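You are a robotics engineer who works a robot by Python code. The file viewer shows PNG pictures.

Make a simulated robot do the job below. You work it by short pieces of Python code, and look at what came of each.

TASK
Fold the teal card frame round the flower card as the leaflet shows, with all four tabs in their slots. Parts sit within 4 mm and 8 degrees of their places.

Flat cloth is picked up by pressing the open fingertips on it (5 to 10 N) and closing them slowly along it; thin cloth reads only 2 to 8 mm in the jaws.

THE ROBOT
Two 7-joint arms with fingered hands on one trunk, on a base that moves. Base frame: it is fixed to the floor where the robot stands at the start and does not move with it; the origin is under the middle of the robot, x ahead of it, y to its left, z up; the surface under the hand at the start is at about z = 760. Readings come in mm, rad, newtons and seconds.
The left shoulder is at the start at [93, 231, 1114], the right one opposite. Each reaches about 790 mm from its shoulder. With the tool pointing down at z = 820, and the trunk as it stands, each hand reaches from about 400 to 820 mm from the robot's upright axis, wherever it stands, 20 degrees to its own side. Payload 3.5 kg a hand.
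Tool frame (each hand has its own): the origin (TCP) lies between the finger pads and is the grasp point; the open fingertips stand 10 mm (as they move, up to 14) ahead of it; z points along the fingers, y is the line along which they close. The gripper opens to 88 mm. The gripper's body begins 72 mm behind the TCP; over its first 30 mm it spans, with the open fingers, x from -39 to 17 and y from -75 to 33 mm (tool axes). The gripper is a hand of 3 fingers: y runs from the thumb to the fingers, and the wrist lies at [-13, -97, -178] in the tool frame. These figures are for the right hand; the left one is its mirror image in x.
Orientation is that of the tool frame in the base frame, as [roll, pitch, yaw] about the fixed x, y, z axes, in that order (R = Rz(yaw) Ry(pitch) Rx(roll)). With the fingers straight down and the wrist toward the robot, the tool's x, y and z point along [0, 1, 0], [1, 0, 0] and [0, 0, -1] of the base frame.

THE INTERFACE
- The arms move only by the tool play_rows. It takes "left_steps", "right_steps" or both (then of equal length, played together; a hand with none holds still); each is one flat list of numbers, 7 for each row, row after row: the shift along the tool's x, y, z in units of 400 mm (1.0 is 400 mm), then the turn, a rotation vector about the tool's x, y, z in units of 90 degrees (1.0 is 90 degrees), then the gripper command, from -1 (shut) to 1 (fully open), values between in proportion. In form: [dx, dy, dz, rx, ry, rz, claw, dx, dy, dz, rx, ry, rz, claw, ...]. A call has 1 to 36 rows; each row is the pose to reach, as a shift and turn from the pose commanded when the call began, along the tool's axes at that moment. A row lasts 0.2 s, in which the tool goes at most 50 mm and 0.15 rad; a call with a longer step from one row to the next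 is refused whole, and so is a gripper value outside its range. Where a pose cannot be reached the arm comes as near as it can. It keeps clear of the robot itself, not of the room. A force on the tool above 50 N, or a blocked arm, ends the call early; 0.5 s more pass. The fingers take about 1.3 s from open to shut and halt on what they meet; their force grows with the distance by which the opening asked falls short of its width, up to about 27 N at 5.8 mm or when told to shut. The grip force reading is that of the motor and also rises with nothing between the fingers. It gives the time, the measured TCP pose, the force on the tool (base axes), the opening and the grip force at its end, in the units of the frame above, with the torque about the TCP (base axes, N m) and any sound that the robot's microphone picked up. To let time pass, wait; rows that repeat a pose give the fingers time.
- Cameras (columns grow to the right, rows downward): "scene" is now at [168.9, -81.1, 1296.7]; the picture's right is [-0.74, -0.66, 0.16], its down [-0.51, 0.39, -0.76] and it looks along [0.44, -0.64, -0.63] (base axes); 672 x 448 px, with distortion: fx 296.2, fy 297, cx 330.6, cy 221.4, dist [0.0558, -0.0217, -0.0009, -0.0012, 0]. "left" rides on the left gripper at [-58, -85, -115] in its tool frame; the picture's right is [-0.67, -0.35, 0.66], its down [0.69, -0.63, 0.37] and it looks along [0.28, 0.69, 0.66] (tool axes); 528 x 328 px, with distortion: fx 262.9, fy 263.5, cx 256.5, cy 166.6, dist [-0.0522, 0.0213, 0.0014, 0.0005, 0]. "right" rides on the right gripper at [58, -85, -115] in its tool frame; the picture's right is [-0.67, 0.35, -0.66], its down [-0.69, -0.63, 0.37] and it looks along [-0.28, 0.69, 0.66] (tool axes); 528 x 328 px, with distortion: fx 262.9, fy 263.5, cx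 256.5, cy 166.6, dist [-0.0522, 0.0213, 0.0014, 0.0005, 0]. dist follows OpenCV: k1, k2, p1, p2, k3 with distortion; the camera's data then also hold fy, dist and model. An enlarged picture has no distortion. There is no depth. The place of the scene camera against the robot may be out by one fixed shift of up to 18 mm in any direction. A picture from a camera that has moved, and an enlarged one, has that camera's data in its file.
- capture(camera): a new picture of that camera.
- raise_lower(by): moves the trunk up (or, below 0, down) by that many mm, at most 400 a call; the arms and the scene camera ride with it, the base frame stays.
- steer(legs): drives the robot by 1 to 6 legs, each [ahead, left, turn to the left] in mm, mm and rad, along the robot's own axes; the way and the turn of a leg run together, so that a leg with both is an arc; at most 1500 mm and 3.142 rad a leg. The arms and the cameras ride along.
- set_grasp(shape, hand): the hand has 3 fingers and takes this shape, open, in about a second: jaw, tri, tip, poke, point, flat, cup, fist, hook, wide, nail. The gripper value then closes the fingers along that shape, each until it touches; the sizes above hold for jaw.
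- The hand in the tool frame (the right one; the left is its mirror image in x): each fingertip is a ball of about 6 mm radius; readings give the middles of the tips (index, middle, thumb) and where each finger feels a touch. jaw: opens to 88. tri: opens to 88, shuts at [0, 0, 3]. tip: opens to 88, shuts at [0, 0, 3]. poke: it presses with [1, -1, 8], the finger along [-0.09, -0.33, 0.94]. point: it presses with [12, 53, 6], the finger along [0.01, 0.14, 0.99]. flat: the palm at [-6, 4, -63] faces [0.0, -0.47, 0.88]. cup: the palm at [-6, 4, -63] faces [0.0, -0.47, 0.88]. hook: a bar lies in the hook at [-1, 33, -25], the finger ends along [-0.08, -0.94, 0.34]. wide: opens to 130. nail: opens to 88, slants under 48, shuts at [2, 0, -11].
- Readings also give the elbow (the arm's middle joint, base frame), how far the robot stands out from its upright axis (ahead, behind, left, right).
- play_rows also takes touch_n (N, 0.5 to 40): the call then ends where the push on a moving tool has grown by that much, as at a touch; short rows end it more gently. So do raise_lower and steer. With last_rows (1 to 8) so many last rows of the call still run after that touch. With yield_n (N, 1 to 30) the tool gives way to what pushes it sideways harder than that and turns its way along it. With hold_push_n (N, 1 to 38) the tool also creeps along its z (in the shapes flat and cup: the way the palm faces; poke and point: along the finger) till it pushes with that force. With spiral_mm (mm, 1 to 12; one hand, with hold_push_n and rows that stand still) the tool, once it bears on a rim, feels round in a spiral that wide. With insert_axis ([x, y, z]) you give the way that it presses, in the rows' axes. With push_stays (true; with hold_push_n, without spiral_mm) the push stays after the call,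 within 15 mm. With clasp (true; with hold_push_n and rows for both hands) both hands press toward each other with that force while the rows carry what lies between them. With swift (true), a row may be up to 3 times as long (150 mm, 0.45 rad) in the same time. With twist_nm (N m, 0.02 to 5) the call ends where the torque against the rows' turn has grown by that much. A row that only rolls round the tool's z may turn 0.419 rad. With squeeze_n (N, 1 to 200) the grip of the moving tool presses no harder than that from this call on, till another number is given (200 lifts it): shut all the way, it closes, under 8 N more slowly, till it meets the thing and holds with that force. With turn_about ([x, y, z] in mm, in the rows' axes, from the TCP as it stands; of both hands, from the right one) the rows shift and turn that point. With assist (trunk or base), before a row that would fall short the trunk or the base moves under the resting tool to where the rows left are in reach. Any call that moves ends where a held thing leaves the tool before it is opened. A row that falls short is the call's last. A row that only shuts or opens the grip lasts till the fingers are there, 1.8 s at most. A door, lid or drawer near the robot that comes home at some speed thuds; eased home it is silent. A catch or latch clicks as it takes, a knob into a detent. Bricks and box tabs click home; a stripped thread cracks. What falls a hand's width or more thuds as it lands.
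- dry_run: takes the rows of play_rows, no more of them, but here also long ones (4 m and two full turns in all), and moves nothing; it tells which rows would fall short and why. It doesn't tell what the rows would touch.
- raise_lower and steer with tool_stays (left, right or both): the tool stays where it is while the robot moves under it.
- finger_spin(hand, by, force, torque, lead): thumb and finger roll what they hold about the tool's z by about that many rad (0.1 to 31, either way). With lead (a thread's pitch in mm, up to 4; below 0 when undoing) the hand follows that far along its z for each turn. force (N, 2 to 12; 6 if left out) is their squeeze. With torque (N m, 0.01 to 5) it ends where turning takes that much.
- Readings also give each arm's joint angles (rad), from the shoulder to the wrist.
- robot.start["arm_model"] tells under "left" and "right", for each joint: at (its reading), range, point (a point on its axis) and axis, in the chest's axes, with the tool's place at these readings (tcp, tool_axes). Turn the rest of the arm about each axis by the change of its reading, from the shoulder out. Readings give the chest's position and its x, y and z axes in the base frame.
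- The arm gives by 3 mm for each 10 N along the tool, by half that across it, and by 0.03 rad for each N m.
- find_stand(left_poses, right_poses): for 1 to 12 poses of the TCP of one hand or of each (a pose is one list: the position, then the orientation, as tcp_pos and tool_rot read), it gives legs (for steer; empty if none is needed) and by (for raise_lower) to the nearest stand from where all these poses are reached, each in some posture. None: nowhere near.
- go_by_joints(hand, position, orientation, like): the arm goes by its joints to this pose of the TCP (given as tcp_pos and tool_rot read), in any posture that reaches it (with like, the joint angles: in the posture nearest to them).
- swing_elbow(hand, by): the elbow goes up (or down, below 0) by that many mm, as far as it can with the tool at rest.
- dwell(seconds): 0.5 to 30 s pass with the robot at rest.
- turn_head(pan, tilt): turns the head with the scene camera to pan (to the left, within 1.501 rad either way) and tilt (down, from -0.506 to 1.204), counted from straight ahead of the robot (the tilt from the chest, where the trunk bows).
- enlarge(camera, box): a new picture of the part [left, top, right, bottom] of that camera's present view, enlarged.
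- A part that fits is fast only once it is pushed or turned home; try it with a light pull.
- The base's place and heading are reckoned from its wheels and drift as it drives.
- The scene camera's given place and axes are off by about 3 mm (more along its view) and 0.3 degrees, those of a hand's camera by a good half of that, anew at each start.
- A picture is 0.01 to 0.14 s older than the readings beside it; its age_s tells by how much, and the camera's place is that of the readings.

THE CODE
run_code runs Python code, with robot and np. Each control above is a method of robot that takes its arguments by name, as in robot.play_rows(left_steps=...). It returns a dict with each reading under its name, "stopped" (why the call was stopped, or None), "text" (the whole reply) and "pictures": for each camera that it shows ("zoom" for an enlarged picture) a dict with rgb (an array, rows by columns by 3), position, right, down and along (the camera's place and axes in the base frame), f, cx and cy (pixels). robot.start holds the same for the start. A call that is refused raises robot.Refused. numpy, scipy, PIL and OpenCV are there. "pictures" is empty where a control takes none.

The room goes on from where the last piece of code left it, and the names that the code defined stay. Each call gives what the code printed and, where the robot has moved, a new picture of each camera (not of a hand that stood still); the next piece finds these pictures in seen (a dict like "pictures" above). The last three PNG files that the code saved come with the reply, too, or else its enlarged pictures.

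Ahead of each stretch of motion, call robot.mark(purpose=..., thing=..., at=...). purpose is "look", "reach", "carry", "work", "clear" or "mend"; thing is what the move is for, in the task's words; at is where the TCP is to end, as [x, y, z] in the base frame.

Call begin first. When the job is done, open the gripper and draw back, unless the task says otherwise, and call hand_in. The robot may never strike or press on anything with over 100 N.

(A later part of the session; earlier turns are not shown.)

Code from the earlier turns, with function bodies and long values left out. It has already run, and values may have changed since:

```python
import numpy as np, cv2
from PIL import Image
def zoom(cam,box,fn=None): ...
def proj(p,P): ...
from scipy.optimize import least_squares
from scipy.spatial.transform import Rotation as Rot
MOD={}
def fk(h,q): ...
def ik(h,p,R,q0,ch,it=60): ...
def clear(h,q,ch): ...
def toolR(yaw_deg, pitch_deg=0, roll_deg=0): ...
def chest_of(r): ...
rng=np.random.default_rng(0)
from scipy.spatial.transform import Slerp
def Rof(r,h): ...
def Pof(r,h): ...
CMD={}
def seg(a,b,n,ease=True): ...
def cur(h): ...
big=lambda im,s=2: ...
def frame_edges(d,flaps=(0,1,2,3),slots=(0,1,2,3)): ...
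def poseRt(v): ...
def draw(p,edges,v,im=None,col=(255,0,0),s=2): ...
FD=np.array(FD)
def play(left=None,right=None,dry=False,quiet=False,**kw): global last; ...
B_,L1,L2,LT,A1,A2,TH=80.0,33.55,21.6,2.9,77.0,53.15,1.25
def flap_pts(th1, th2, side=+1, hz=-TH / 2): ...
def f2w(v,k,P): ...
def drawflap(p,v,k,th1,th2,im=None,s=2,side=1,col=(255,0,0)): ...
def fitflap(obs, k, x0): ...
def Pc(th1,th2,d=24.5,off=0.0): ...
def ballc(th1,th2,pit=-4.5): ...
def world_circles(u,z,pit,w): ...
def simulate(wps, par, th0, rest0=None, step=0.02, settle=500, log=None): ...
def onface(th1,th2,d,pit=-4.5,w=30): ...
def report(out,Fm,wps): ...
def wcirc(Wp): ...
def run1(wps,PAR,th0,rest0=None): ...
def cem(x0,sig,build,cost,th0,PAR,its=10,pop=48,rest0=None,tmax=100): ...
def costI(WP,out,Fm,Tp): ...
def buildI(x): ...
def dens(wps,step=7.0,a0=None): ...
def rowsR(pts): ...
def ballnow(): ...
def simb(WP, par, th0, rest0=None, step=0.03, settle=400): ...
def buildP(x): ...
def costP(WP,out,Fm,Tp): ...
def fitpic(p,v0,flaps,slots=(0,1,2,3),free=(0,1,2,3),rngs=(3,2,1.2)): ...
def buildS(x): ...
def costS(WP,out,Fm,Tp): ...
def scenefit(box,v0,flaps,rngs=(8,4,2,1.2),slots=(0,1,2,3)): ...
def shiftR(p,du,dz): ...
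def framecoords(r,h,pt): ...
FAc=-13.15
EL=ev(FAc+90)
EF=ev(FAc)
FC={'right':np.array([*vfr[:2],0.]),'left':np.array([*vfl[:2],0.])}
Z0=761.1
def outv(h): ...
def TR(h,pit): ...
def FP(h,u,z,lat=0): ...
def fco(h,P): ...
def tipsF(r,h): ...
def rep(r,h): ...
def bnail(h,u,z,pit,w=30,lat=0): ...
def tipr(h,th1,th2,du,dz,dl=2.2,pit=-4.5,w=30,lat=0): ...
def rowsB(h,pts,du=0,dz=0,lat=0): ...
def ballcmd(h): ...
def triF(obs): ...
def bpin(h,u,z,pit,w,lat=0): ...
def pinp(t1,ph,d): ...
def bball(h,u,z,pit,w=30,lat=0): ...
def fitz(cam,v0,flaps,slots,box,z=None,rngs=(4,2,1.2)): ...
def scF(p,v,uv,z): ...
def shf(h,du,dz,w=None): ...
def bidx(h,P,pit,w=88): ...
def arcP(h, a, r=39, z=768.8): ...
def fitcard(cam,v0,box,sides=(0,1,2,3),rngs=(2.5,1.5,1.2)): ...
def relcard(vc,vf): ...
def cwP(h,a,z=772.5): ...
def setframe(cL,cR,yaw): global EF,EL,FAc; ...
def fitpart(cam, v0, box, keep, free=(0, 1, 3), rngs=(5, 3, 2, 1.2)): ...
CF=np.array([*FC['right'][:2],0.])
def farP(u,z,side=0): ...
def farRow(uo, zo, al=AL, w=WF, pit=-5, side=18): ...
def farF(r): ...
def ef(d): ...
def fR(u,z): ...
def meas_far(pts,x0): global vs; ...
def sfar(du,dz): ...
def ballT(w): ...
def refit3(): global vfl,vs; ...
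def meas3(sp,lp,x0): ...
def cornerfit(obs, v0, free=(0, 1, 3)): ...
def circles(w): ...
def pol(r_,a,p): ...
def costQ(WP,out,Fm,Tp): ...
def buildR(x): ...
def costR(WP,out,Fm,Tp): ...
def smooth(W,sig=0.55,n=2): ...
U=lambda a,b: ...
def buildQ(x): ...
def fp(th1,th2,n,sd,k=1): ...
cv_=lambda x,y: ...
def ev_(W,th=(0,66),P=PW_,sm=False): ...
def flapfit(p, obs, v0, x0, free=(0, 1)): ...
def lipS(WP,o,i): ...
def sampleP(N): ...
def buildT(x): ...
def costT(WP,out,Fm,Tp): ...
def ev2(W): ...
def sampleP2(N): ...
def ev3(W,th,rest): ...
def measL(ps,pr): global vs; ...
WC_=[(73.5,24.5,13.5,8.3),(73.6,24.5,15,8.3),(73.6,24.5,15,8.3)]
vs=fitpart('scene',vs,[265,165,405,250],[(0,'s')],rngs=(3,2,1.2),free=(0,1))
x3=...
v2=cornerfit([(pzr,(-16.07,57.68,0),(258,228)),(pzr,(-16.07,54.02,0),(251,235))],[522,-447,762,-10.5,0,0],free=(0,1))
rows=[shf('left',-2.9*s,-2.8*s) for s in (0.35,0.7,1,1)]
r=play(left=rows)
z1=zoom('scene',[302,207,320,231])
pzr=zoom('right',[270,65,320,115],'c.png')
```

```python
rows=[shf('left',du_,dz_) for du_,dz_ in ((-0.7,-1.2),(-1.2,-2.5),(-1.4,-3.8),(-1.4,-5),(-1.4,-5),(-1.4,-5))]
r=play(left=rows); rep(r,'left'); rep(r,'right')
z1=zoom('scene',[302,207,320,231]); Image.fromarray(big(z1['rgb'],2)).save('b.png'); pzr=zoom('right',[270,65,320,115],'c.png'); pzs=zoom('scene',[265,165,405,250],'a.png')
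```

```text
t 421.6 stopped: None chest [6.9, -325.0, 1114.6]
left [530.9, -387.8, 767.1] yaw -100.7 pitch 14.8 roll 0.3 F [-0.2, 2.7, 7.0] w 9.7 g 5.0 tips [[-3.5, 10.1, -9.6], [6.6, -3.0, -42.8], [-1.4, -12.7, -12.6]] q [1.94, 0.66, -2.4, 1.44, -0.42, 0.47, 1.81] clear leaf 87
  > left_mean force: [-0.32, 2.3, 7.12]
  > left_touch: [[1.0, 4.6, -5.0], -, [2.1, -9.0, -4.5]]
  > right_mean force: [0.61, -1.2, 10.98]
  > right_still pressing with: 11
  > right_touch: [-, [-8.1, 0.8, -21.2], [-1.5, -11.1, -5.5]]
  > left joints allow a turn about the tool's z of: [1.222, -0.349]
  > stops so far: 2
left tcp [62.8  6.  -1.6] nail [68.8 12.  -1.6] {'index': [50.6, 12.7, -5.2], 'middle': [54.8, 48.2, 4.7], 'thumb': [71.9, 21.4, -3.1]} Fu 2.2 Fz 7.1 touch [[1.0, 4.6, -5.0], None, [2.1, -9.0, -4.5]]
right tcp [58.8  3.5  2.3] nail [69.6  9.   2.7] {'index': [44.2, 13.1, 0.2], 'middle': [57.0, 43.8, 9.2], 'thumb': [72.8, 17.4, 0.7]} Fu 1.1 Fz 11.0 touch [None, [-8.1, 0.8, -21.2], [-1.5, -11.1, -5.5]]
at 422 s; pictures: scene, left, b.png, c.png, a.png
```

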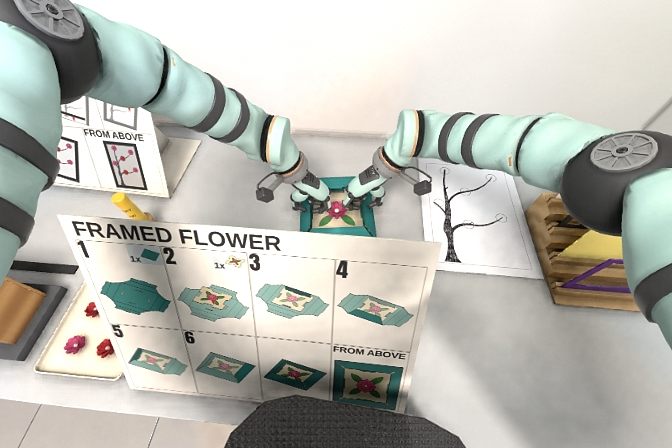

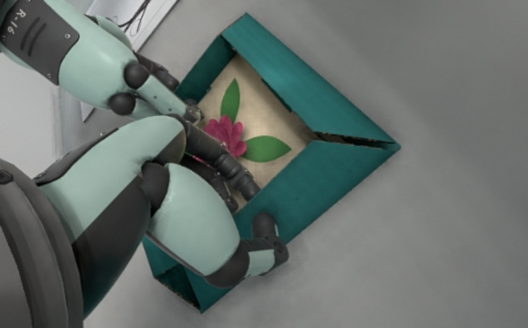

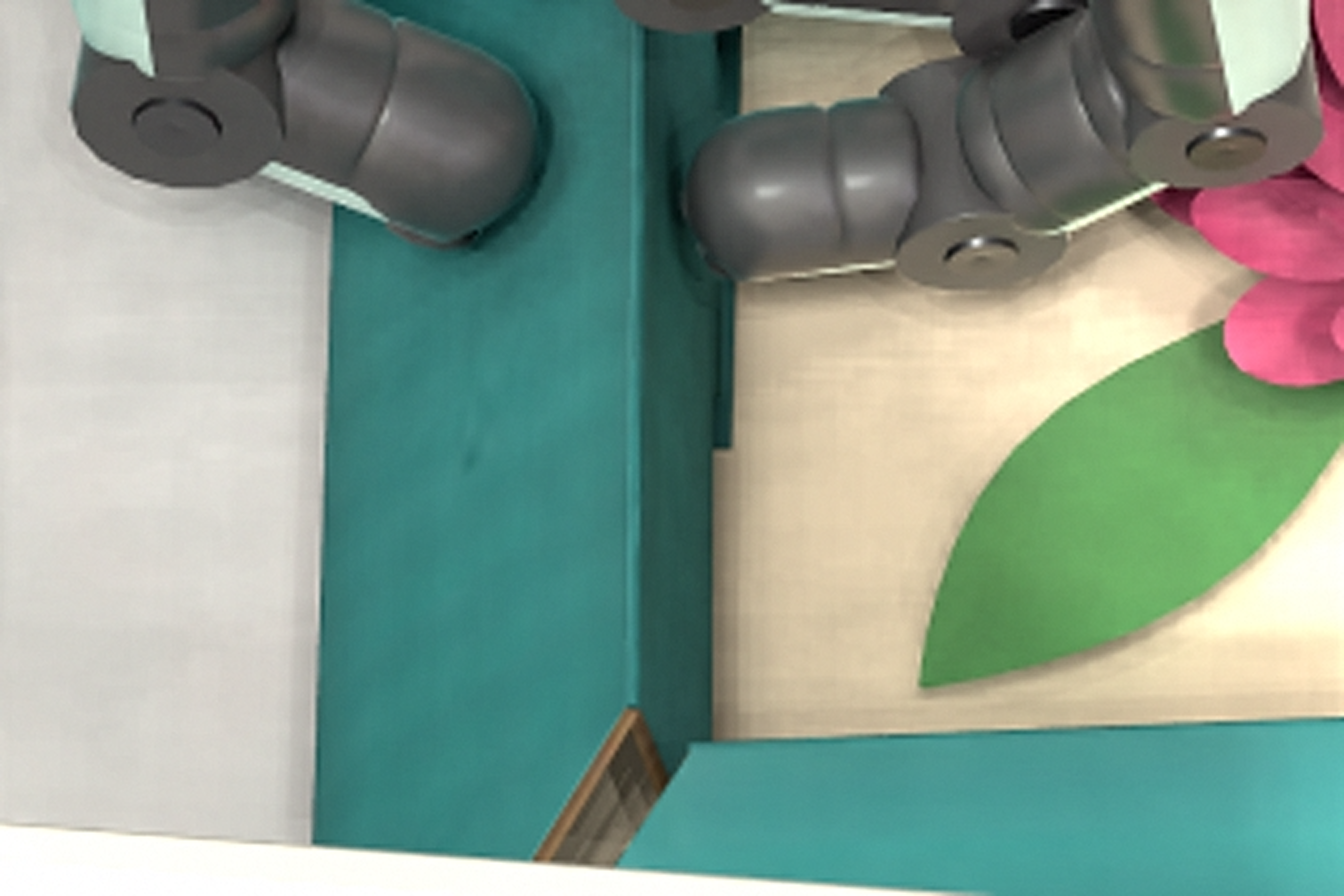

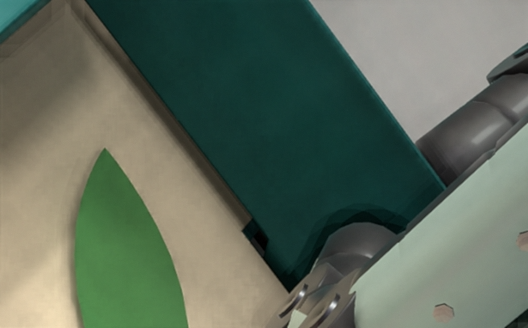

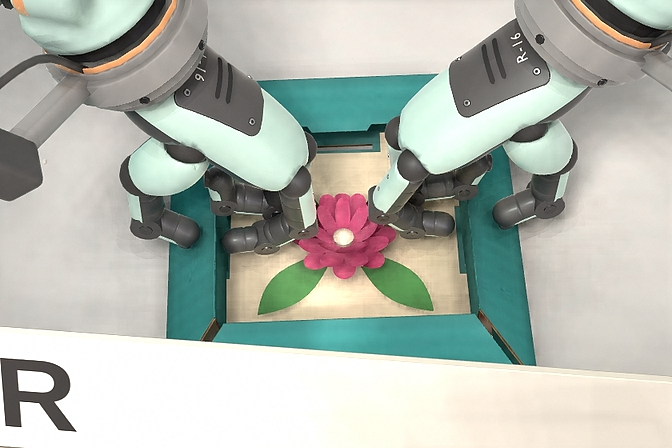

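```python
rows=[shf('left',du_,0) for du_ in (0.5,1.0,1.5,2.0,2.4,2.4,2.4)]
r=play(left=rows); rep(r,'left'); rep(r,'right')
z1=zoom('scene',[302,207,320,231]); Image.fromarray(big(z1['rgb'],2)).save('b.png'); pzr=zoom('right',[270,65,320,115],'c.png'); pzs=zoom('scene',[265,165,405,250],'a.png')
```

```text
t 423.5 stopped: None chest [7.3, -325.5, 1114.5]
left [530.6, -386.5, 767.3] yaw -100.7 pitch 14.8 roll 0.2 F [0.1, -0.7, 4.1] w 8.1 g 1.3 tips [[-3.5, 10.1, -9.6], [6.9, -2.6, -45.1], [-2.0, -11.3, -11.6]] q [1.93, 0.66, -2.4, 1.44, -0.42, 0.47, 1.81] clear leaf 86
  > left_mean force: [-0.78, -0.31, 4.51]
  > left_touch: [[0.3, 4.9, -5.8], -, [2.5, -6.8, -4.6]]
  > right_mean force: [0.49, -0.12, 10.02]
  > right_still pressing with: 11
  > right_touch: [-, [-7.5, 1.1, -21.1], [-1.7, -11.5, -6.4]]
  > left joints allow a turn about the tool's z of: [1.222, -0.349]
  > heard: click
  > stops so far: 2
left tcp [64.   6.2 -2.2] nail [69.3 12.  -2.2] {'index': [51.8, 12.9, -5.7], 'middle': [55.0, 50.5, 4.6], 'thumb': [72.0, 20.3, -4.2]} Fu -0.4 Fz 4.5 touch [[0.3, 4.9, -5.8], None, [2.5, -6.8, -4.6]]
right tcp [59.   3.1  2.4] nail [69.8  8.5  2.8] {'index': [44.4, 12.7, 0.3], 'middle': [57.2, 43.4, 9.3], 'thumb': [73.0, 17.0, 0.8]} Fu 0.0 Fz 10.0 touch [None, [-7.5, 1.1, -21.1], [-1.7, -11.5, -6.4]]
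at 423 s; pictures: scene, b.png, c.png, a.png
```

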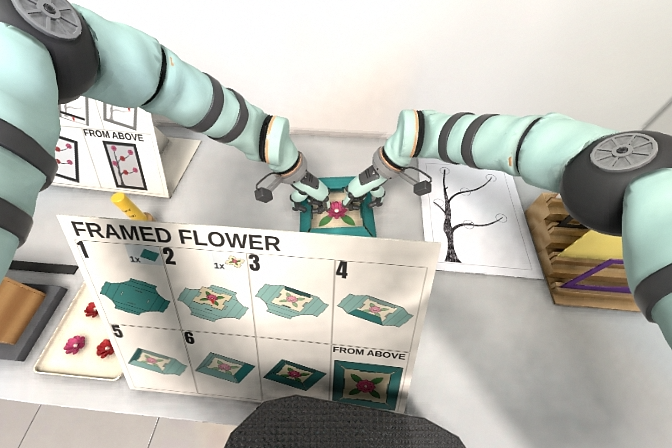

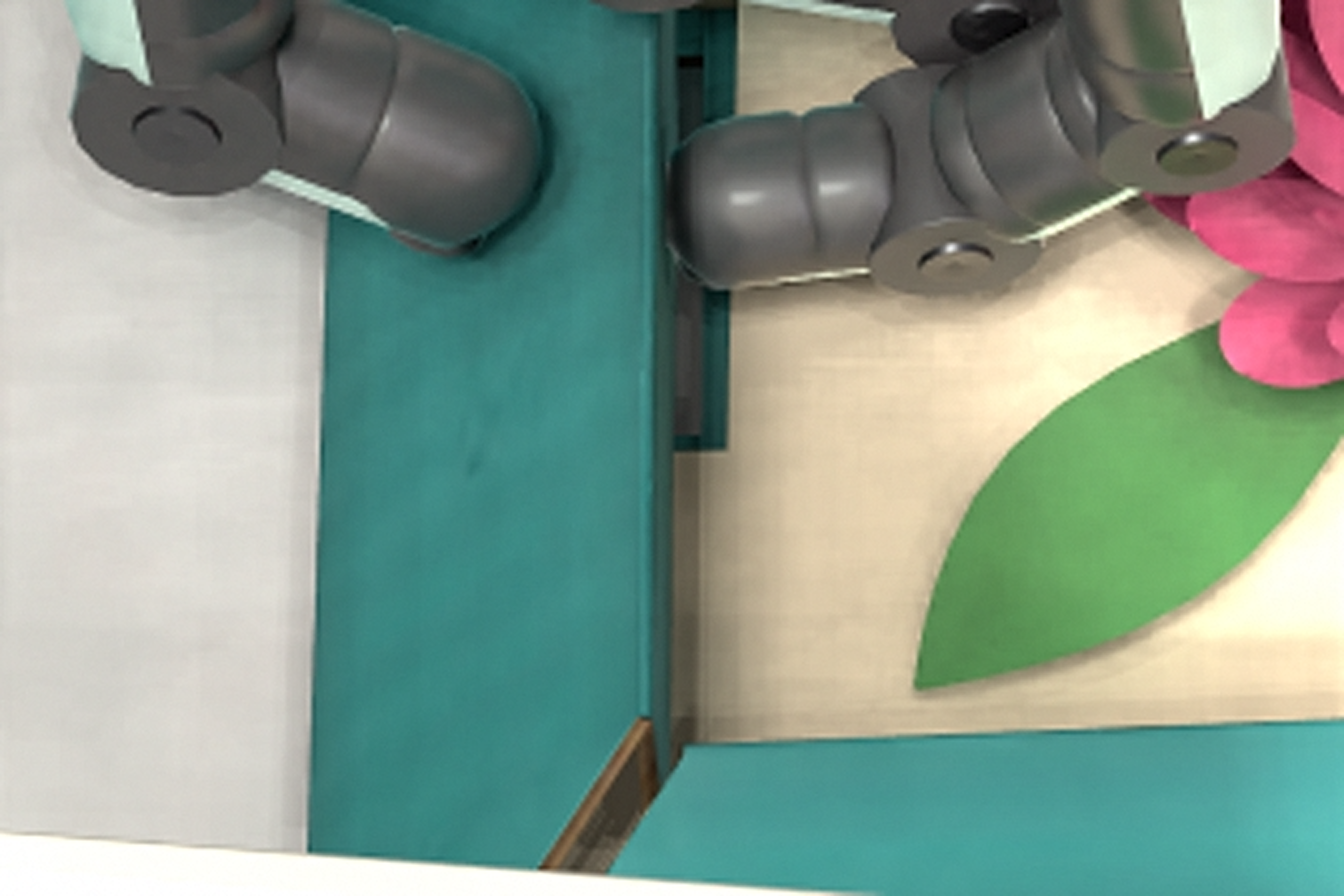

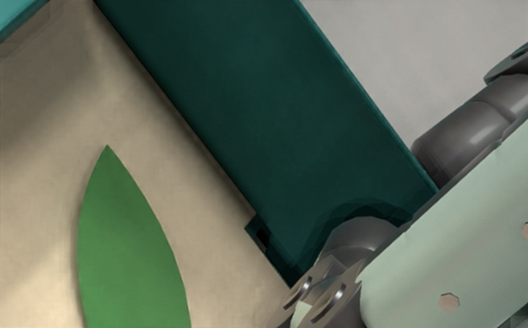

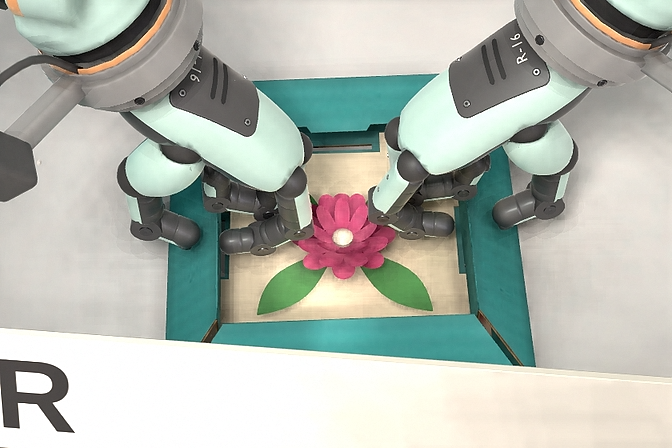

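```python
ch=chest_of(r); qL=np.array(r['left_joint angles']); qR=np.array(r['right_joint angles'])
CFm=0.5*(FC['left']+FC['right']); print(FC,CF,vs)
def farPose(h,mode,al,pit,w,side,u=63,z=17):
    # pinch middle (between the balls) at u (far), side (right), z; mode 'in': thumb inside
    hd=FAc+al if (h=='right' and mode=='in') else FAc-al if mode=='in' else FAc+180-al if h=='right' else FAc-180+al
    R=toolR(hd,pit); return CFm+u*EF-side*EL+np.array([0,0,Z0+z])-R@np.array([0,0,-10.8]),R
def track(h,q,p,R,n=10):
    x,Rx,_,_=fk(h,q); p0=ch[1]@x+ch[0]; R0=ch[1]@Rx; sl=Slerp([0,1],Rot.from_matrix([R0,R])); cs=[]; ok=True; q6=[]
    for a_ in np.linspace(0,1,n+1)[1:]:
        q,o_=ik(h,p0*(1-a_)+p*a_+np.array([0,0,35*np.sin(np.pi*a_)]),sl(a_).as_matrix(),q,ch,40); ok&=o_; cs.append(min(clear(h,q,ch).values())); q6.append(abs(q[5]))
    return q,ok,cs[-1],min(cs),min(q6)
for h,mode,q0 in (('right','in',qR),('left','out',qL),('right','out',qR)):
    for al in (15,25,35,45):
        s_=''
        for pit in ((-12,-5) if mode=='in' else (10,16,22)):
            p,R=farPose(h,mode,al,pit,12,0); q,ok,c1,c2,q6=track(h,q0,p,R); s_+=' | pit %d ok %d clr %d/%d q4 %.2f q6 %.2f q7 %.2f'%(pit,ok,c1,c2,q[3],q6,q[6])
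        print(h,mode,al,s_)
print(MOD['left']['rng'].round(2).tolist())
```

```text
{'right': array([ 520.18396201, -448.99944826,    0.        ]), 'left': array([ 520.95181277, -449.84980697,    0.        ])} [ 517.8957308  -441.28729855    0.        ] [ 518.76967875 -455.84717     761.5         -10.74131458    0.            0.        ]
right in 15  | pit -12 ok 0 clr 29/29 q4 1.12 q6 0.06 q7 2.56 | pit -5 ok 0 clr 32/32 q4 1.04 q6 0.01 q7 2.12
right in 25  | pit -12 ok 0 clr 33/33 q4 1.10 q6 0.05 q7 2.86 | pit -5 ok 0 clr 37/37 q4 1.01 q6 0.01 q7 2.87
right in 35  | pit -12 ok 1 clr 45/45 q4 1.05 q6 0.02 q7 2.72 | pit -5 ok 1 clr 43/43 q4 0.96 q6 0.07 q7 2.85
right in 45  | pit -12 ok 1 clr 59/59 q4 0.96 q6 0.11 q7 2.38 | pit -5 ok 1 clr 48/48 q4 0.87 q6 0.26 q7 2.49
left out 15  | pit 10 ok 0 clr -35/-35 q4 0.07 q6 0.61 q7 0.04 | pit 16 ok 0 clr -38/-38 q4 0.07 q6 0.60 q7 0.09 | pit 22 ok 0 clr -28/-28 q4 0.19 q6 0.58 q7 0.22
left out 25  | pit 10 ok 0 clr 3/-3 q4 0.47 q6 0.59 q7 0.41 | pit 16 ok 0 clr -42/-42 q4 0.07 q6 0.58 q7 0.25 | pit 22 ok 0 clr -28/-28 q4 0.19 q6 0.58 q7 0.39
left out 35  | pit 10 ok 0 clr -38/-38 q4 0.07 q6 0.58 q7 0.38 | pit 16 ok 0 clr -11/-11 q4 0.34 q6 0.57 q7 0.56 | pit 22 ok 1 clr -18/-18 q4 0.27 q6 0.57 q7 0.59
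left out 45  | pit 10 ok 0 clr -7/-7 q4 0.39 q6 0.57 q7 0.69 | pit 16 ok 0 clr -28/-28 q4 0.19 q6 0.56 q7 0.67 | pit 22 ok 1 clr -2/-2 q4 0.41 q6 0.56 q7 0.83
right out 15  | pit 10 ok 0 clr 23/14 q4 0.47 q6 1.20 q7 0.18 | pit 16 ok 0 clr -21/-24 q4 0.09 q6 1.18 q7 0.04 | pit 22 ok 0 clr -25/-31 q4 0.07 q6 1.16 q7 0.08
right out 25  | pit 10 ok 0 clr -20/-20 q4 0.12 q6 1.18 q7 0.17 | pit 16 ok 0 clr -23/-29 q4 0.07 q6 1.16 q7 0.20 | pit 22 ok 0 clr 16/-3 q4 0.47 q6 1.15 q7 0.44
right out 35  | pit 10 ok 0 clr -24/-25 q4 0.07 q6 1.16 q7 0.32 | pit 16 ok 0 clr -25/-29 q4 0.07 q6 1.15 q7 0.37 | pit 22 ok 0 clr 15/1 q4 0.47 q6 1.13 q7 0.61
right out 45  | pit 10 ok 0 clr -27/-27 q4 0.07 q6 1.14 q7 0.49 | pit 16 ok 0 clr 16/5 q4 0.47 q6 1.13 q7 0.72 | pit 22 ok 0 clr -28/-30 q4 0.07 q6 1.12 q7 0.60
[[-1.15, 2.97], [-0.4, 2.57], [-2.57, 2.57], [0.03, 2.51], [-2.86, 2.86], [-2.86, 2.86], [-3.0, 3.0]]
at 423 s; pictures: none, as the robot has not moved
```

```python
print(fco('left',CMD['left'][0]))
c0=fco('left',CMD['left'][0])
def tcpL(u_,z_,p_,w_): return (FP('left',u_,z_,-1.5),TR('left',p_),w_)
rows=[tcpL(u_,z_,p_,w_) for u_,z_,p_,w_ in ((c0[0]-0.8,c0[1]+0.3,13,11.5),(c0[0]-2.0,c0[1]+0.3,10,14.5),(c0[0]-3.2,c0[1],7.5,17.5),(c0[0]-3.8,c0[1],6,17.5),(c0[0]-3.8,c0[1],6,17.5),(c0[0]-3.8,c0[1],6,17.5))]
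robot.mark(purpose='work',thing='left wall of the teal card frame: press its tab home and hold the frame',at=rows[-1][0].round(1).tolist())
r=play(left=rows,hold_push_n=9,push_stays=True); rep(r,'left'); rep(r,'right')
z1=zoom('scene',[302,207,320,231]); Image.fromarray(big(z1['rgb'],2)).save('b.png'); pzr=zoom('right',[270,65,320,115],'c.png'); pzs=zoom('scene',[265,165,405,250],'a.png')
```

```text
[65.36724663  3.8221611  -1.5       ]
t 425.2 stopped: None chest [7.0, -325.2, 1114.6]
left [528.9, -388.3, 763.4] yaw -100.9 pitch 6.1 roll -0.0 F [-0.8, 2.2, 5.5] w 18.7 g 0.0 tips [[-2.3, 15.6, -9.6], [7.5, -3.6, -40.9], [-1.8, -16.2, -12.5]] q [1.81, 0.79, -2.24, 1.45, -0.4, 0.46, 1.66] clear leaf 70
  > left_mean force: [-0.25, 1.15, 2.63]
  > left_still pressing with: 9
  > left_touch: [-, [7.8, 1.5, -21.2], [2.0, -11.6, -5.4]]
  > right_mean force: [-0.47, -0.8, 10.6]
  > right_still pressing with: 11
  > right_touch: [-, [-8.2, 0.5, -20.6], [-1.8, -12.3, -5.7]]
  > left joints allow a turn about the tool's z of: [1.571, -2.793]
  > stops so far: 2
left tcp [62.   2.3 -3.5] nail [73.3  7.8 -3.5] {'index': [45.4, 10.2, -5.9], 'middle': [61.2, 43.4, 4.0], 'thumb': [76.7, 16.5, -5.2]} Fu 1.1 Fz 2.6 touch [None, [7.8, 1.5, -21.2], [2.0, -11.6, -5.4]]
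right tcp [58.7  3.4  2.3] nail [69.6  8.9  2.8] {'index': [44.1, 13.0, 0.3], 'middle': [56.9, 43.7, 9.2], 'thumb': [73.3, 17.2, 1.2]} Fu 0.9 Fz 10.6 touch [None, [-8.2, 0.5, -20.6], [-1.8, -12.3, -5.7]]
at 425 s; pictures: scene, left, b.png, c.png, a.png
```

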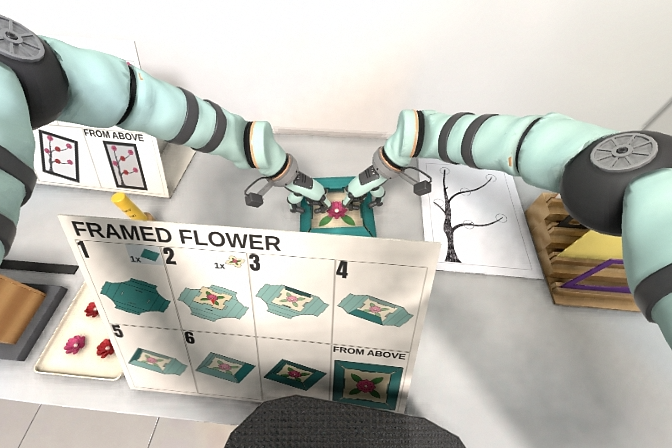

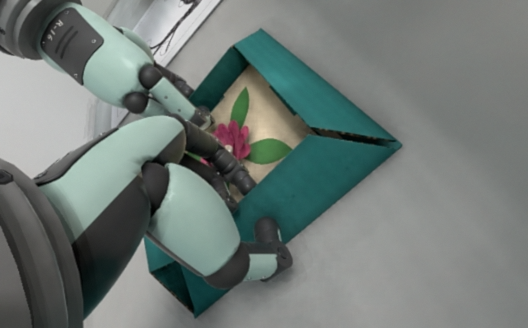

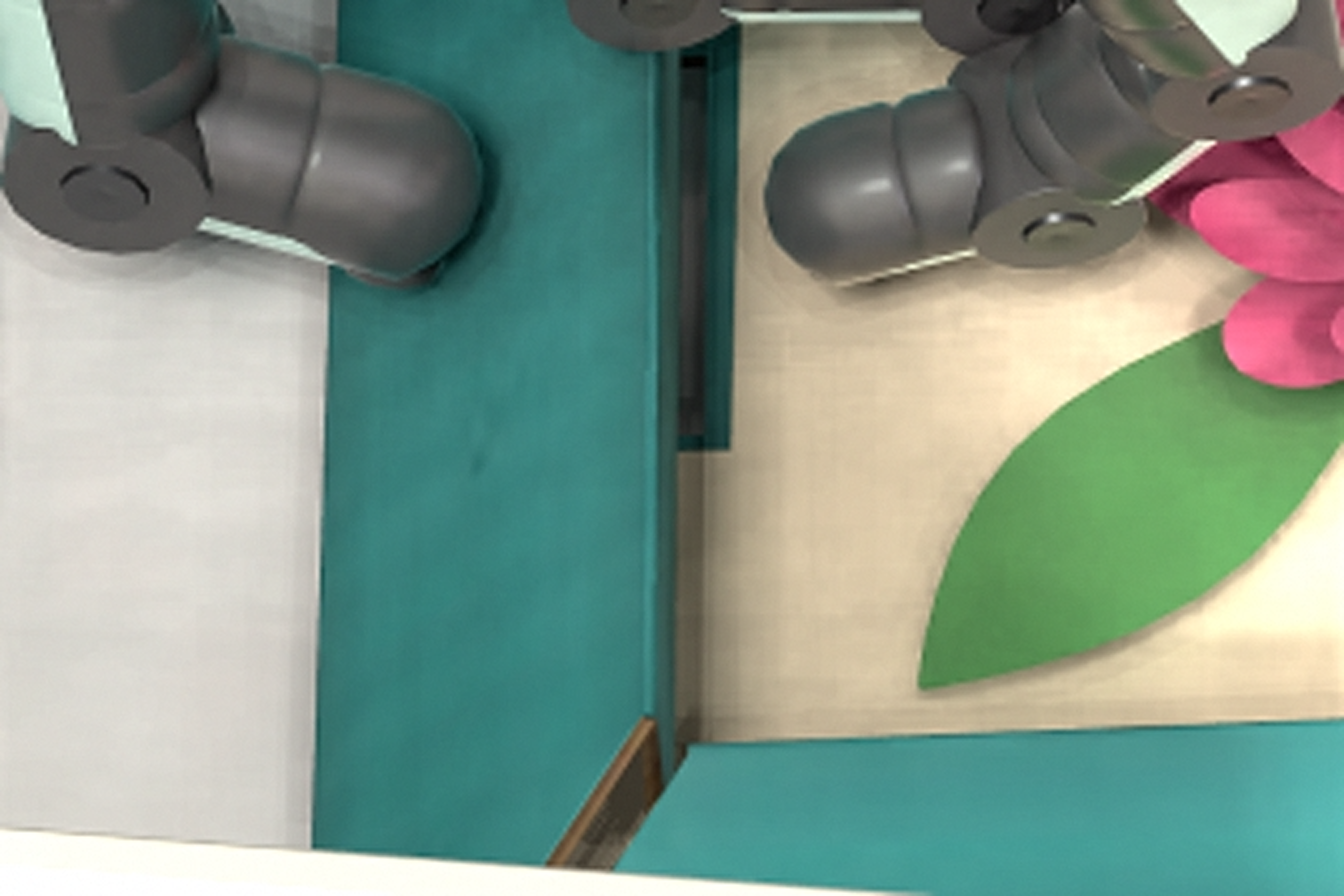

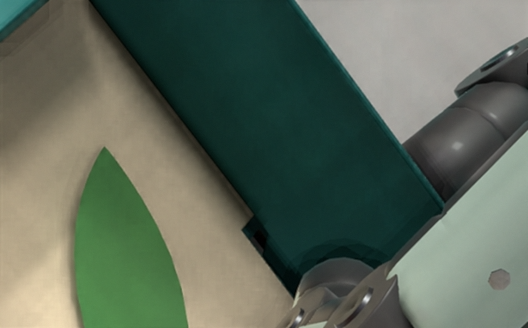

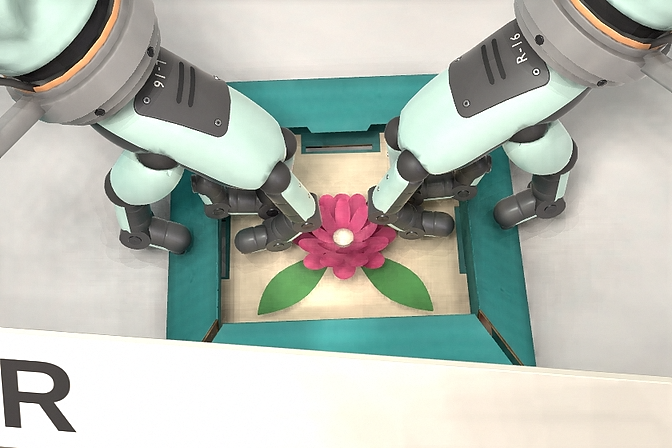

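```python
vs=fitpart('scene',vs,[265,165,405,250],[(0,'s')],rngs=(3,2,1.2),free=(0,1))
CF=np.array([vs[0]+1.3,vs[1]+7.5,0]); print(CF)
pts=[('t+',(310,132)),('t-',(367,129)),('r-',(370,123))]
x=fitflap([(pzs,vs,n,-1,uv) for n,uv in pts],0,[107,107]); print(Pc(*x),Pc(*x,0))
ch=chest_of(r); qR=np.array(r['right_joint angles'])
for al in (42,45):
  for side in (4,8,12):
    p,R,w=farRow(79,42,al=al,side=side); q,ok,c1,c2,q6=track('right',qR,p,R); p2,R2,_=farRow(75,13,al=al,side=side); q2,ok2=ik('right',p2,R2,q,ch); print(al,side,ok,ok2,int(c1),int(c2),int(min(clear('right',q2,ch).values())),q.round(2),q2.round(2))
pR,RR,wR_=cur('right'); pm=Pof(r,'right'); print(pR,pm)
```

```text
pose [ 518.89 -456.02  761.5   -10.74    0.      0.  ] dims [] n 23 mad 0.12
[ 520.18591981 -448.52174127    0.        ]
angles [107.6  93.6] res mm [ 0.4  0.   0.   0.  -0.  -0.1]
[47.01689151 23.14427239] [69.86692155 31.98317091]
42 4 True True 61 61 49 [ 1.77  0.25 -2.06  0.88 -0.58  0.34  2.4 ] [ 1.7   0.22 -2.05  0.83 -0.59  0.33  2.37]
42 8 True True 64 64 51 [ 1.77  0.26 -2.06  0.89 -0.58  0.34  2.39] [ 1.69  0.23 -2.05  0.84 -0.59  0.33  2.36]
42 12 True True 66 66 54 [ 1.76  0.27 -2.06  0.9  -0.58  0.34  2.39] [ 1.69  0.24 -2.04  0.84 -0.59  0.33  2.35]
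45 4 True True 62 62 48 [ 1.8   0.24 -2.13  0.92 -0.56  0.27  2.51] [ 1.73  0.21 -2.12  0.87 -0.57  0.26  2.49]
45 8 True True 64 64 51 [ 1.8   0.25 -2.13  0.93 -0.56  0.27  2.51] [ 1.73  0.22 -2.11  0.88 -0.57  0.26  2.48]
45 12 True True 66 66 54 [ 1.8   0.26 -2.12  0.94 -0.56  0.27  2.5 ] [ 1.73  0.23 -2.11  0.89 -0.57  0.26  2.47]
[ 510.29319806 -507.29144744  760.77204567] [ 511.7 -507.1  764.5]
at 425 s; pictures: 736_zoom.png
```

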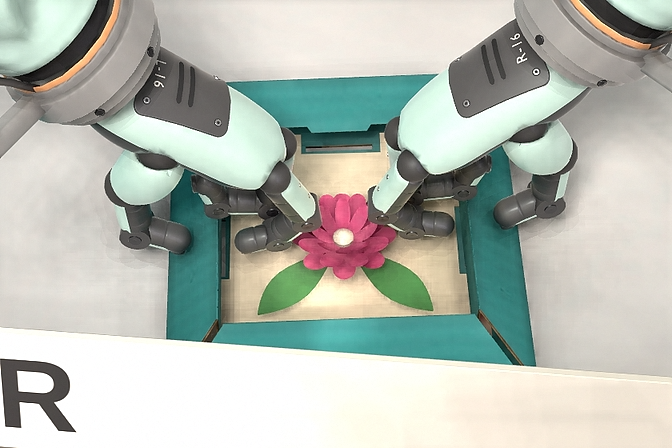

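```python
SD=8
pH,RH_,_=farRow(79.5,44,al=42,side=SD)
lift=[(pR+np.array([0,0,dz_]),RR,17.5) for dz_ in (4,11,21,31)]
a0=(pR+np.array([0,0,31.]),RR,17.5); mid=seg(a0,(pH,RH_,28),8)
mid=[(p_+np.array([0,0,9*np.sin(np.pi*min(1,(j+1)/8)**0.7)]),R_,w_) for j,(p_,R_,w_) in enumerate(mid)]
rows=lift+mid
for p_,R_,w_ in rows:
    T_=p_+R_@np.array([0,-(w_/2+2.5),-4.3])-CF; I_=p_+R_@np.array([0,(w_/2+3),-4.3])-CF; print([round(float(v)) for v in (T_@EF,-T_@EL,T_[2]-Z0)],[round(float(v)) for v in (I_@EF,-I_@EL,I_[2]-Z0)])
robot.mark(purpose='mend',thing='far wall of the teal card frame, whose tab came out',at=pH.round(1).tolist())
r=play(right=rows); farF(r); print(CMD['right'][0]-Pof(r,'right'))
pzs=zoom('scene',[265,165,405,250],'a.png'); pzr=zoom('right',[200,60,440,260],'b.png')
```

```text
[2, 70, 9] [1, 47, 7]
[2, 70, 16] [1, 47, 14]
[2, 70, 26] [1, 47, 24]
[2, 70, 36] [1, 47, 34]
[6, 67, 42] [7, 43, 40]
[13, 62, 44] [16, 36, 43]
[21, 55, 45] [27, 28, 44]
[30, 47, 44] [39, 20, 44]
[38, 39, 42] [52, 12, 43]
[46, 31, 40] [63, 5, 41]
[52, 25, 37] [72, 0, 39]
[57, 20, 34] [79, -4, 37]
t 428.0 stopped: None chest [9.1, -325.9, 1115.8]
right [586.2, -467.9, 793.2] yaw 37.5 pitch -5.0 roll 0.2 F [-0.3, -0.1, 0.3] w 27.3 g 0.0 tips [[0.8, 19.9, -10.6], [-8.1, -2.9, -39.5], [1.2, -20.4, -12.0]] q [1.78, 0.27, -2.07, 0.92, -0.58, 0.34, 2.4] clear leaf 68
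  > left_still pressing with: 9
  > left_touch: [-, [7.9, 2.4, -20.8], [2.3, -11.4, -5.8]]
  > right joints allow a turn about the tool's z of: [0.349, -0.349]
  > stops so far: 2
{'index': [80.5, 44.4, -7.7], 'middle': [70.4, 71.2, 17.1], 'thumb': [53.3, 42.3, 22.0]} Fu -0.3 Fz 0.3 w 27.3 None
[-0.67552734 -0.98840634 -0.67549034]
at 428 s; pictures: scene, right, a.png, b.png
```

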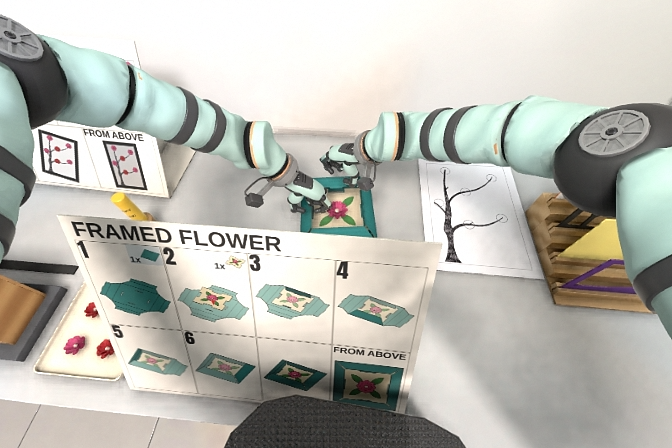

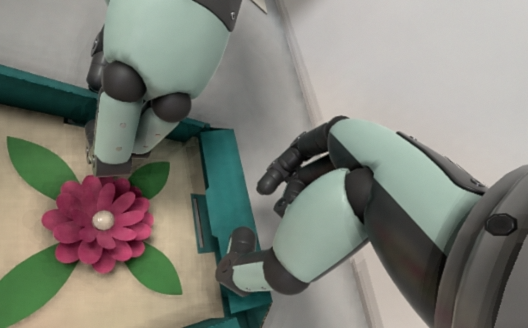

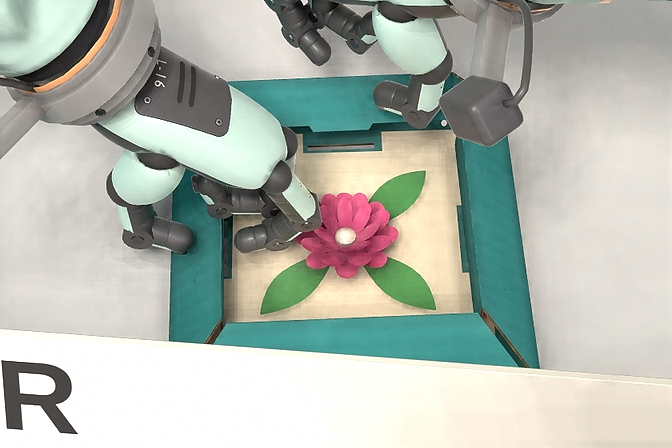

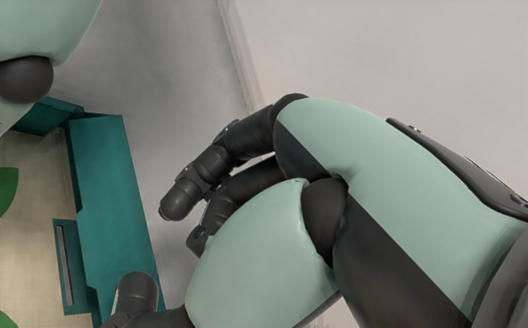

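```python
CMD['right']=(Pof(r,'right'),Rof(r,'right'))
vs=fitpart('scene',vs,[265,165,405,250],[(0,'s')],rngs=(3,2,1.2),free=(0,1))
pzr=zoom('right',[170,110,290,270]); Image.fromarray(big(pzr['rgb'],2)).save('b.png')
pzs=zoom('scene',[310,165,385,215]); Image.fromarray(big(pzs['rgb'],2)).save('a.png')
```

```text
pose [ 519.31 -456.64  761.5   -10.74    0.      0.  ] dims [] n 24 mad 0.10
at 428 s; pictures: b.png, a.png
```

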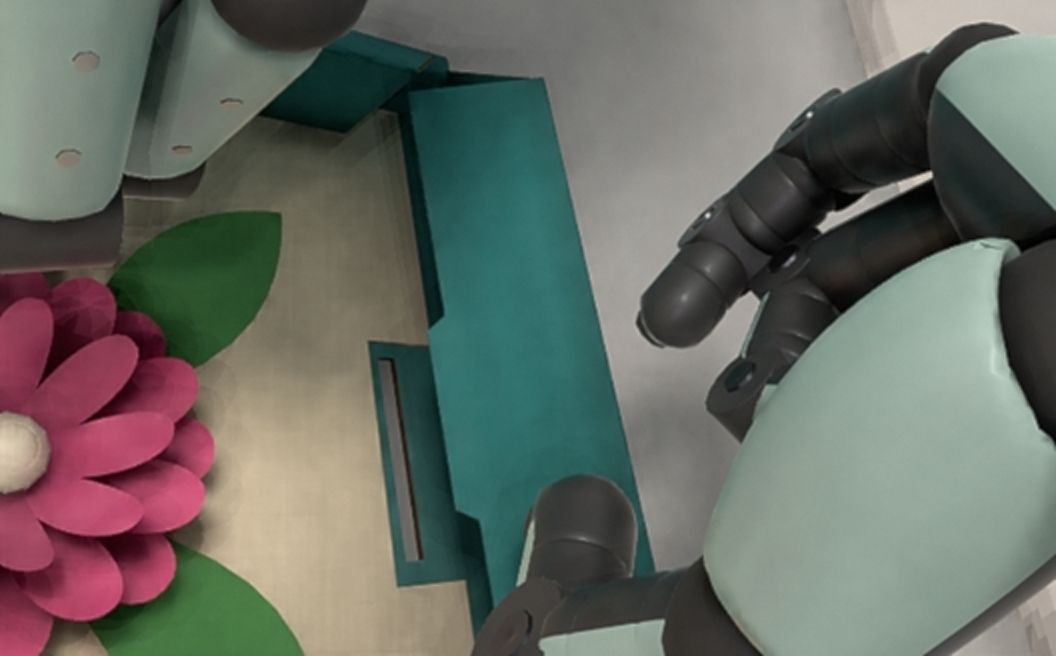

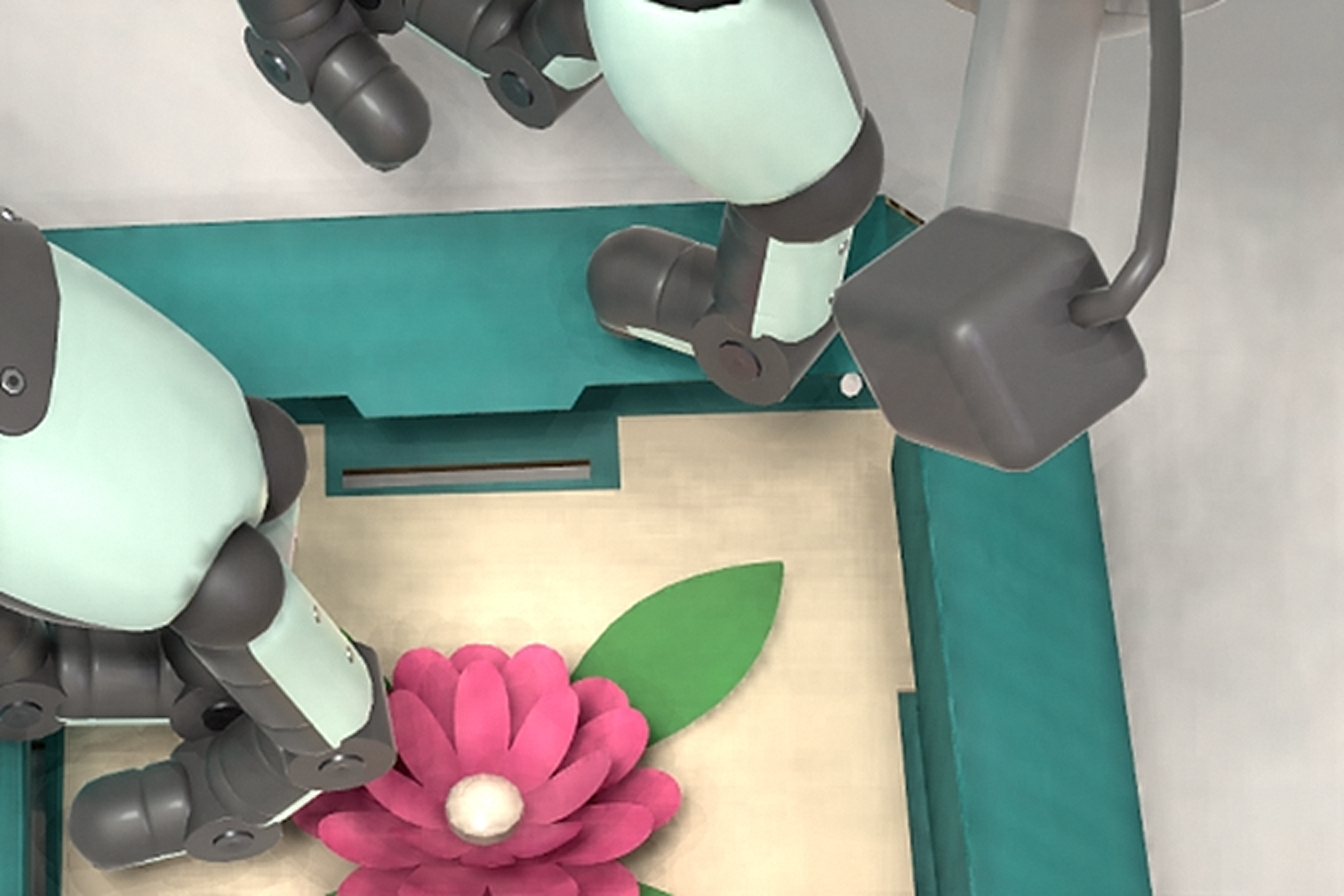

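```python
h2=lambda x_,y_:((x_+.5)/2-.5,(y_+.5)/2-.5)
def fp0(th1,th2,n,sd): return flap_pts(th1,th2,sd)[n]
def flapfit0(p,obs,v0,x0,free=(0,1)):
    def un(x):
        v=np.array(v0,float); v[list(free)]=x[2:]; return v
    def res(x):
        v=un(x); Rv,t=poseRt(v); return np.concatenate([(proj(p,t+Rv@(fp0(x[0],x[1],n,sd) if isinstance(n,str) else np.array(n,float)))-np.array(uv))/p['f']*np.linalg.norm(np.asarray(p['position'])-v[:3]) for n,sd,uv in obs])
    s=least_squares(res,np.r_[x0,np.array(v0,float)[list(free)]]); print('angles',s.x[:2].round(1),'tip',Pc(*s.x[:2]).round(1),'H2',Pc(*s.x[:2],0).round(1),'pose',un(s.x)[:4].round(1),'res',np.abs(s.fun).max().round(1)); return s.x[:2],un(s.x)
xr_,vr_=flapfit0(pzr,[((54.02,16.07,0),0,h2(378,358)),((57.68,16.07,0),0,h2(392,359)),((54.02,-16.07,0),0,h2(405,561)),((57.68,-16.07,0),0,h2(422,559)),('g2+',-1,h2(543,79)),('e+',-1,h2(410,92)),('r+',-1,h2(443,318)),('t+',-1,h2(429,331)),('t-',-1,h2(456,511)),('r-',-1,h2(479,520))],[520,-448.5,761.5,-10.7,0,0],[107,107],free=(0,1,2,3))
xs_,vs_=flapfit0(pzs,[((57.68,16.07,0),0,h2(343,469)),((57.68,-16.07,0),0,h2(590,459)),('g2-',-1,h2(884,197)),('r+',-1,h2(346,396)),('t+',-1,h2(361,417)),('t-',-1,h2(571,409)),('r-',-1,h2(585,386))],vs,[107,107],free=(0,1,3))
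print('index',triF([(pzr,vr_,h2(678,310)),(pzs,vs_,h2(384,120))]),'thumb',triF([(pzr,vr_,h2(584,526)),(pzs,vs_,h2(640,278))]))
Rv,t=poseRt(vr_); print([ (Rv.T@(Pof(r,'right')+Rof(r,'right')@np.array(t_)-t)).round(1) for t_ in r['right_fingertips']])
```

```text
angles [104.7 110.3] tip [51.4 18.4] H2 [71.5 32.4] pose [ 522.7 -448.9  761.9  -11.5] res 0.4
angles [105.3 108. ] tip [50.7 18.9] H2 [71.1 32.4] pose [ 518.9 -455.9  761.5  -11.5] res 0.4
index (array([78.4,  8.7, 42.2]), [0.0, 0.0]) thumb (array([ 50.9, -21.3,  42.3]), [0.2, 0.2])
[array([77.9,  8.8, 43.6]), array([ 68.1, -16.2,  70.4]), array([ 51.1, -21.4,  41.5])]
at 428 s; pictures: none, as the robot has not moved
```

```python
CF=np.array([522.5,-448.9,0]); farF(r)
def sampleP3(N):
    U=lambda a,b: rng.uniform(a,b,N)
    return np.c_[U(0.3,0.8),22*U(1.2,2.2),22+0*U(0,1),U(36,48),U(-1,1),U(-0.5,1.5),21.6+0*U(0,1),U(0.9,1.5)]
PB=sampleP3(200)
def ev4(W,th=(105,109)):
    W=np.array(W,float); WPx=np.repeat(W[None],len(PB),0); out,Fm,Tp=simb(WPx,PB,th,(105,109),step=0.03); print('F',np.percentile(Fm,[50,90]).round(1))
    for j,q in enumerate(out[:-1]):
        cu,cz=wcirc(WPx[:,j+1]); a_=np.radians(q[0][:,0]); b_=a_+np.radians(q[0][:,1]); s_=(cu[:,6]-80-L1*np.cos(a_))*np.cos(b_)+(cz[:,6]-L1*np.sin(a_))*np.sin(b_)+2.5
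        print('  ',W[j+1],'th',np.median(q[0],0).round(),'tip u',np.percentile(q[2][:,0],[5,50,95]).round(1),'z',np.percentile(q[2][:,1],[5,50,95]).round(1),'lip s',np.percentile(s_,[50,95]).round(),'F',np.median(q[3],0).round(1))
for du_ in (20,22):
    w_=du_-11.1; print('gap',du_)
    ev4([(79,43,5,w_),(79,36,5,w_),(78.5,32,5,w_),(77.3,29,5,w_),(75.5,26.5,5,w_),(73.8,24.3,5,w_),(72.3,22.3,5,w_),(71.2,20.5,5,w_),(70.7,19,5,w_)])
```

```text
{'index': [78.2, 44.4, -7.6], 'middle': [68.0, 71.2, 17.2], 'thumb': [51.0, 42.3, 22.1]} Fu -0.3 Fz 0.3 w 27.3 None
gap 20
F [4.4 6. ]
   [79.  36.   5.   8.9] th [105. 109.] tip u [51.  51.  51.2] z [17.9 18.7 18.7] lip s [12. 12.] F [0. 0.]
   [78.5 32.   5.   8.9] th [108. 121.] tip u [52.1 53.5 55. ] z [11.3 13.1 15.2] lip s [12. 13.] F [ 0.5 -1.1]
   [77.3 29.   5.   8.9] th [110. 128.] tip u [53.7 55.4 57. ] z [ 8.4 10.8 12.1] lip s [14. 15.] F [ 0.6 -1.1]
   [75.5 26.5  5.   8.9] th [115. 130.] tip u [53.8 55.4 56.9] z [7.5 8.6 9.6] lip s [15. 16.] F [ 0.4 -1.4]
   [73.8 24.3  5.   8.9] th [120. 131.] tip u [53.5 55.2 56.7] z [5.1 6.  7. ] lip s [14. 16.] F [ 0.4 -1.8]
   [72.3 22.3  5.   8.9] th [125. 132.] tip u [53.5 55.2 56.8] z [2.7 3.6 4.5] lip s [14. 15.] F [ 0.5 -2.3]
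   [71.2 20.5  5.   8.9] th [130. 133.] tip u [53.7 55.5 57.1] z [0.7 1.5 2.4] lip s [14. 15.] F [ 0.8 -3.1]
   [70.7 19.   5.   8.9] th [133. 135.] tip u [54.  56.3 57.5] z [-0.7  0.3  1. ] lip s [14. 14.] F [ 1.1 -4.1]
gap 22
F [5.4 7.7]
   [79.  36.   5.  10.9] th [105. 109.] tip u [51. 51. 51.] z [18.7 18.7 18.7] lip s [14. 14.] F [0. 0.]
   [78.5 32.   5.  10.9] th [108. 116.] tip u [51.1 52.  52.8] z [13.5 15.3 17.2] lip s [14. 15.] F [ 0.2 -0.6]
   [77.3 29.   5.  10.9] th [111. 122.] tip u [51.9 53.2 54.4] z [10.1 12.2 13.6] lip s [15. 16.] F [ 0.3 -0.7]
   [75.5 26.5  5.  10.9] th [115. 123.] tip u [51.6 53.  54.3] z [ 8.8  9.9 10.9] lip s [16. 17.] F [ 0.1 -1. ]
   [73.8 24.3  5.  10.9] th [120. 124.] tip u [50.9 52.4 53.7] z [6.3 7.2 8.2] lip s [16. 17.] F [ 0.1 -1.4]
   [72.3 22.3  5.  10.9] th [125. 123.] tip u [50.2 51.8 53.1] z [3.7 4.7 5.7] lip s [15. 17.] F [ 0.  -1.9]
   [71.2 20.5  5.  10.9] th [130. 124.] tip u [50.  51.6 53. ] z [1.5 2.4 3.4] lip s [15. 16.] F [ 0.1 -2.6]
   [70.7 19.   5.  10.9] th [132. 124.] tip u [49.9 51.6 53.5] z [0.6 1.1 1.7] lip s [15. 16.] F [ 0.1 -5.4]
at 428 s; pictures: none, as the robot has not moved
```

```python
WF_=[(78.8,42,23.5),(79,39,20),(79,35.5,20),(78.5,32,20),(77.3,29,20),(75.6,26.6,20),(74,24.5,20),(74,24.5,20)]
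rows=[farRow(u_,z_,al=42,w=w_,side=SD) for u_,z_,w_ in WF_]
robot.mark(purpose='mend',thing='far tab of the teal card frame: back into its slot',at=farRow(70.7,18,al=42,w=20,side=SD)[0].round(1).tolist())
r=play(right=rows); farF(r); rep(r,'left')
pzr=zoom('right',[170,110,290,270]); Image.fromarray(big(pzr['rgb'],2)).save('b.png')
pzs=zoom('scene',[310,165,385,215]); Image.fromarray(big(pzs['rgb'],2)).save('a.png')
```

```text
t 430.0 stopped: None chest [9.1, -326.1, 1115.8]
right [585.4, -470.3, 772.0] yaw 37.3 pitch -5.3 roll -0.3 F [-0.3, -0.4, 0.7] w 21.9 g 0.0 tips [[2.1, 17.6, -10.9], [-8.1, -2.9, -39.5], [1.5, -18.5, -11.1]] q [1.74, 0.24, -2.07, 0.88, -0.58, 0.31, 2.39] clear leaf 59
  > left_still pressing with: 9
  > left_touch: [-, [7.9, 1.8, -20.6], [1.5, -11.3, -5.1]]
  > right_touch: [[5.3, 12.5, -5.2], -, [-2.3, -12.2, -5.3]]
  > right joints allow a turn about the tool's z of: [0.349, -0.349]
  > stops so far: 2
{'index': [75.2, 23.4, -4.2], 'middle': [67.2, 50.0, 19.6], 'thumb': [51.6, 20.2, 22.8]} Fu -0.2 Fz 0.7 w 21.9 [[5.3, 12.5, -5.2], None, [-2.3, -12.2, -5.3]]
left tcp [60.8  2.6 -2.5] nail [71.6  8.  -2.4] {'index': [44.4, 10.6, -4.9], 'middle': [59.3, 43.3, 4.7], 'thumb': [75.3, 16.6, -4.1]} Fu 2.3 Fz 7.8 touch [None, [7.9, 1.8, -20.6], [1.5, -11.3, -5.1]]
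at 430 s; pictures: scene, right, b.png, a.png
```

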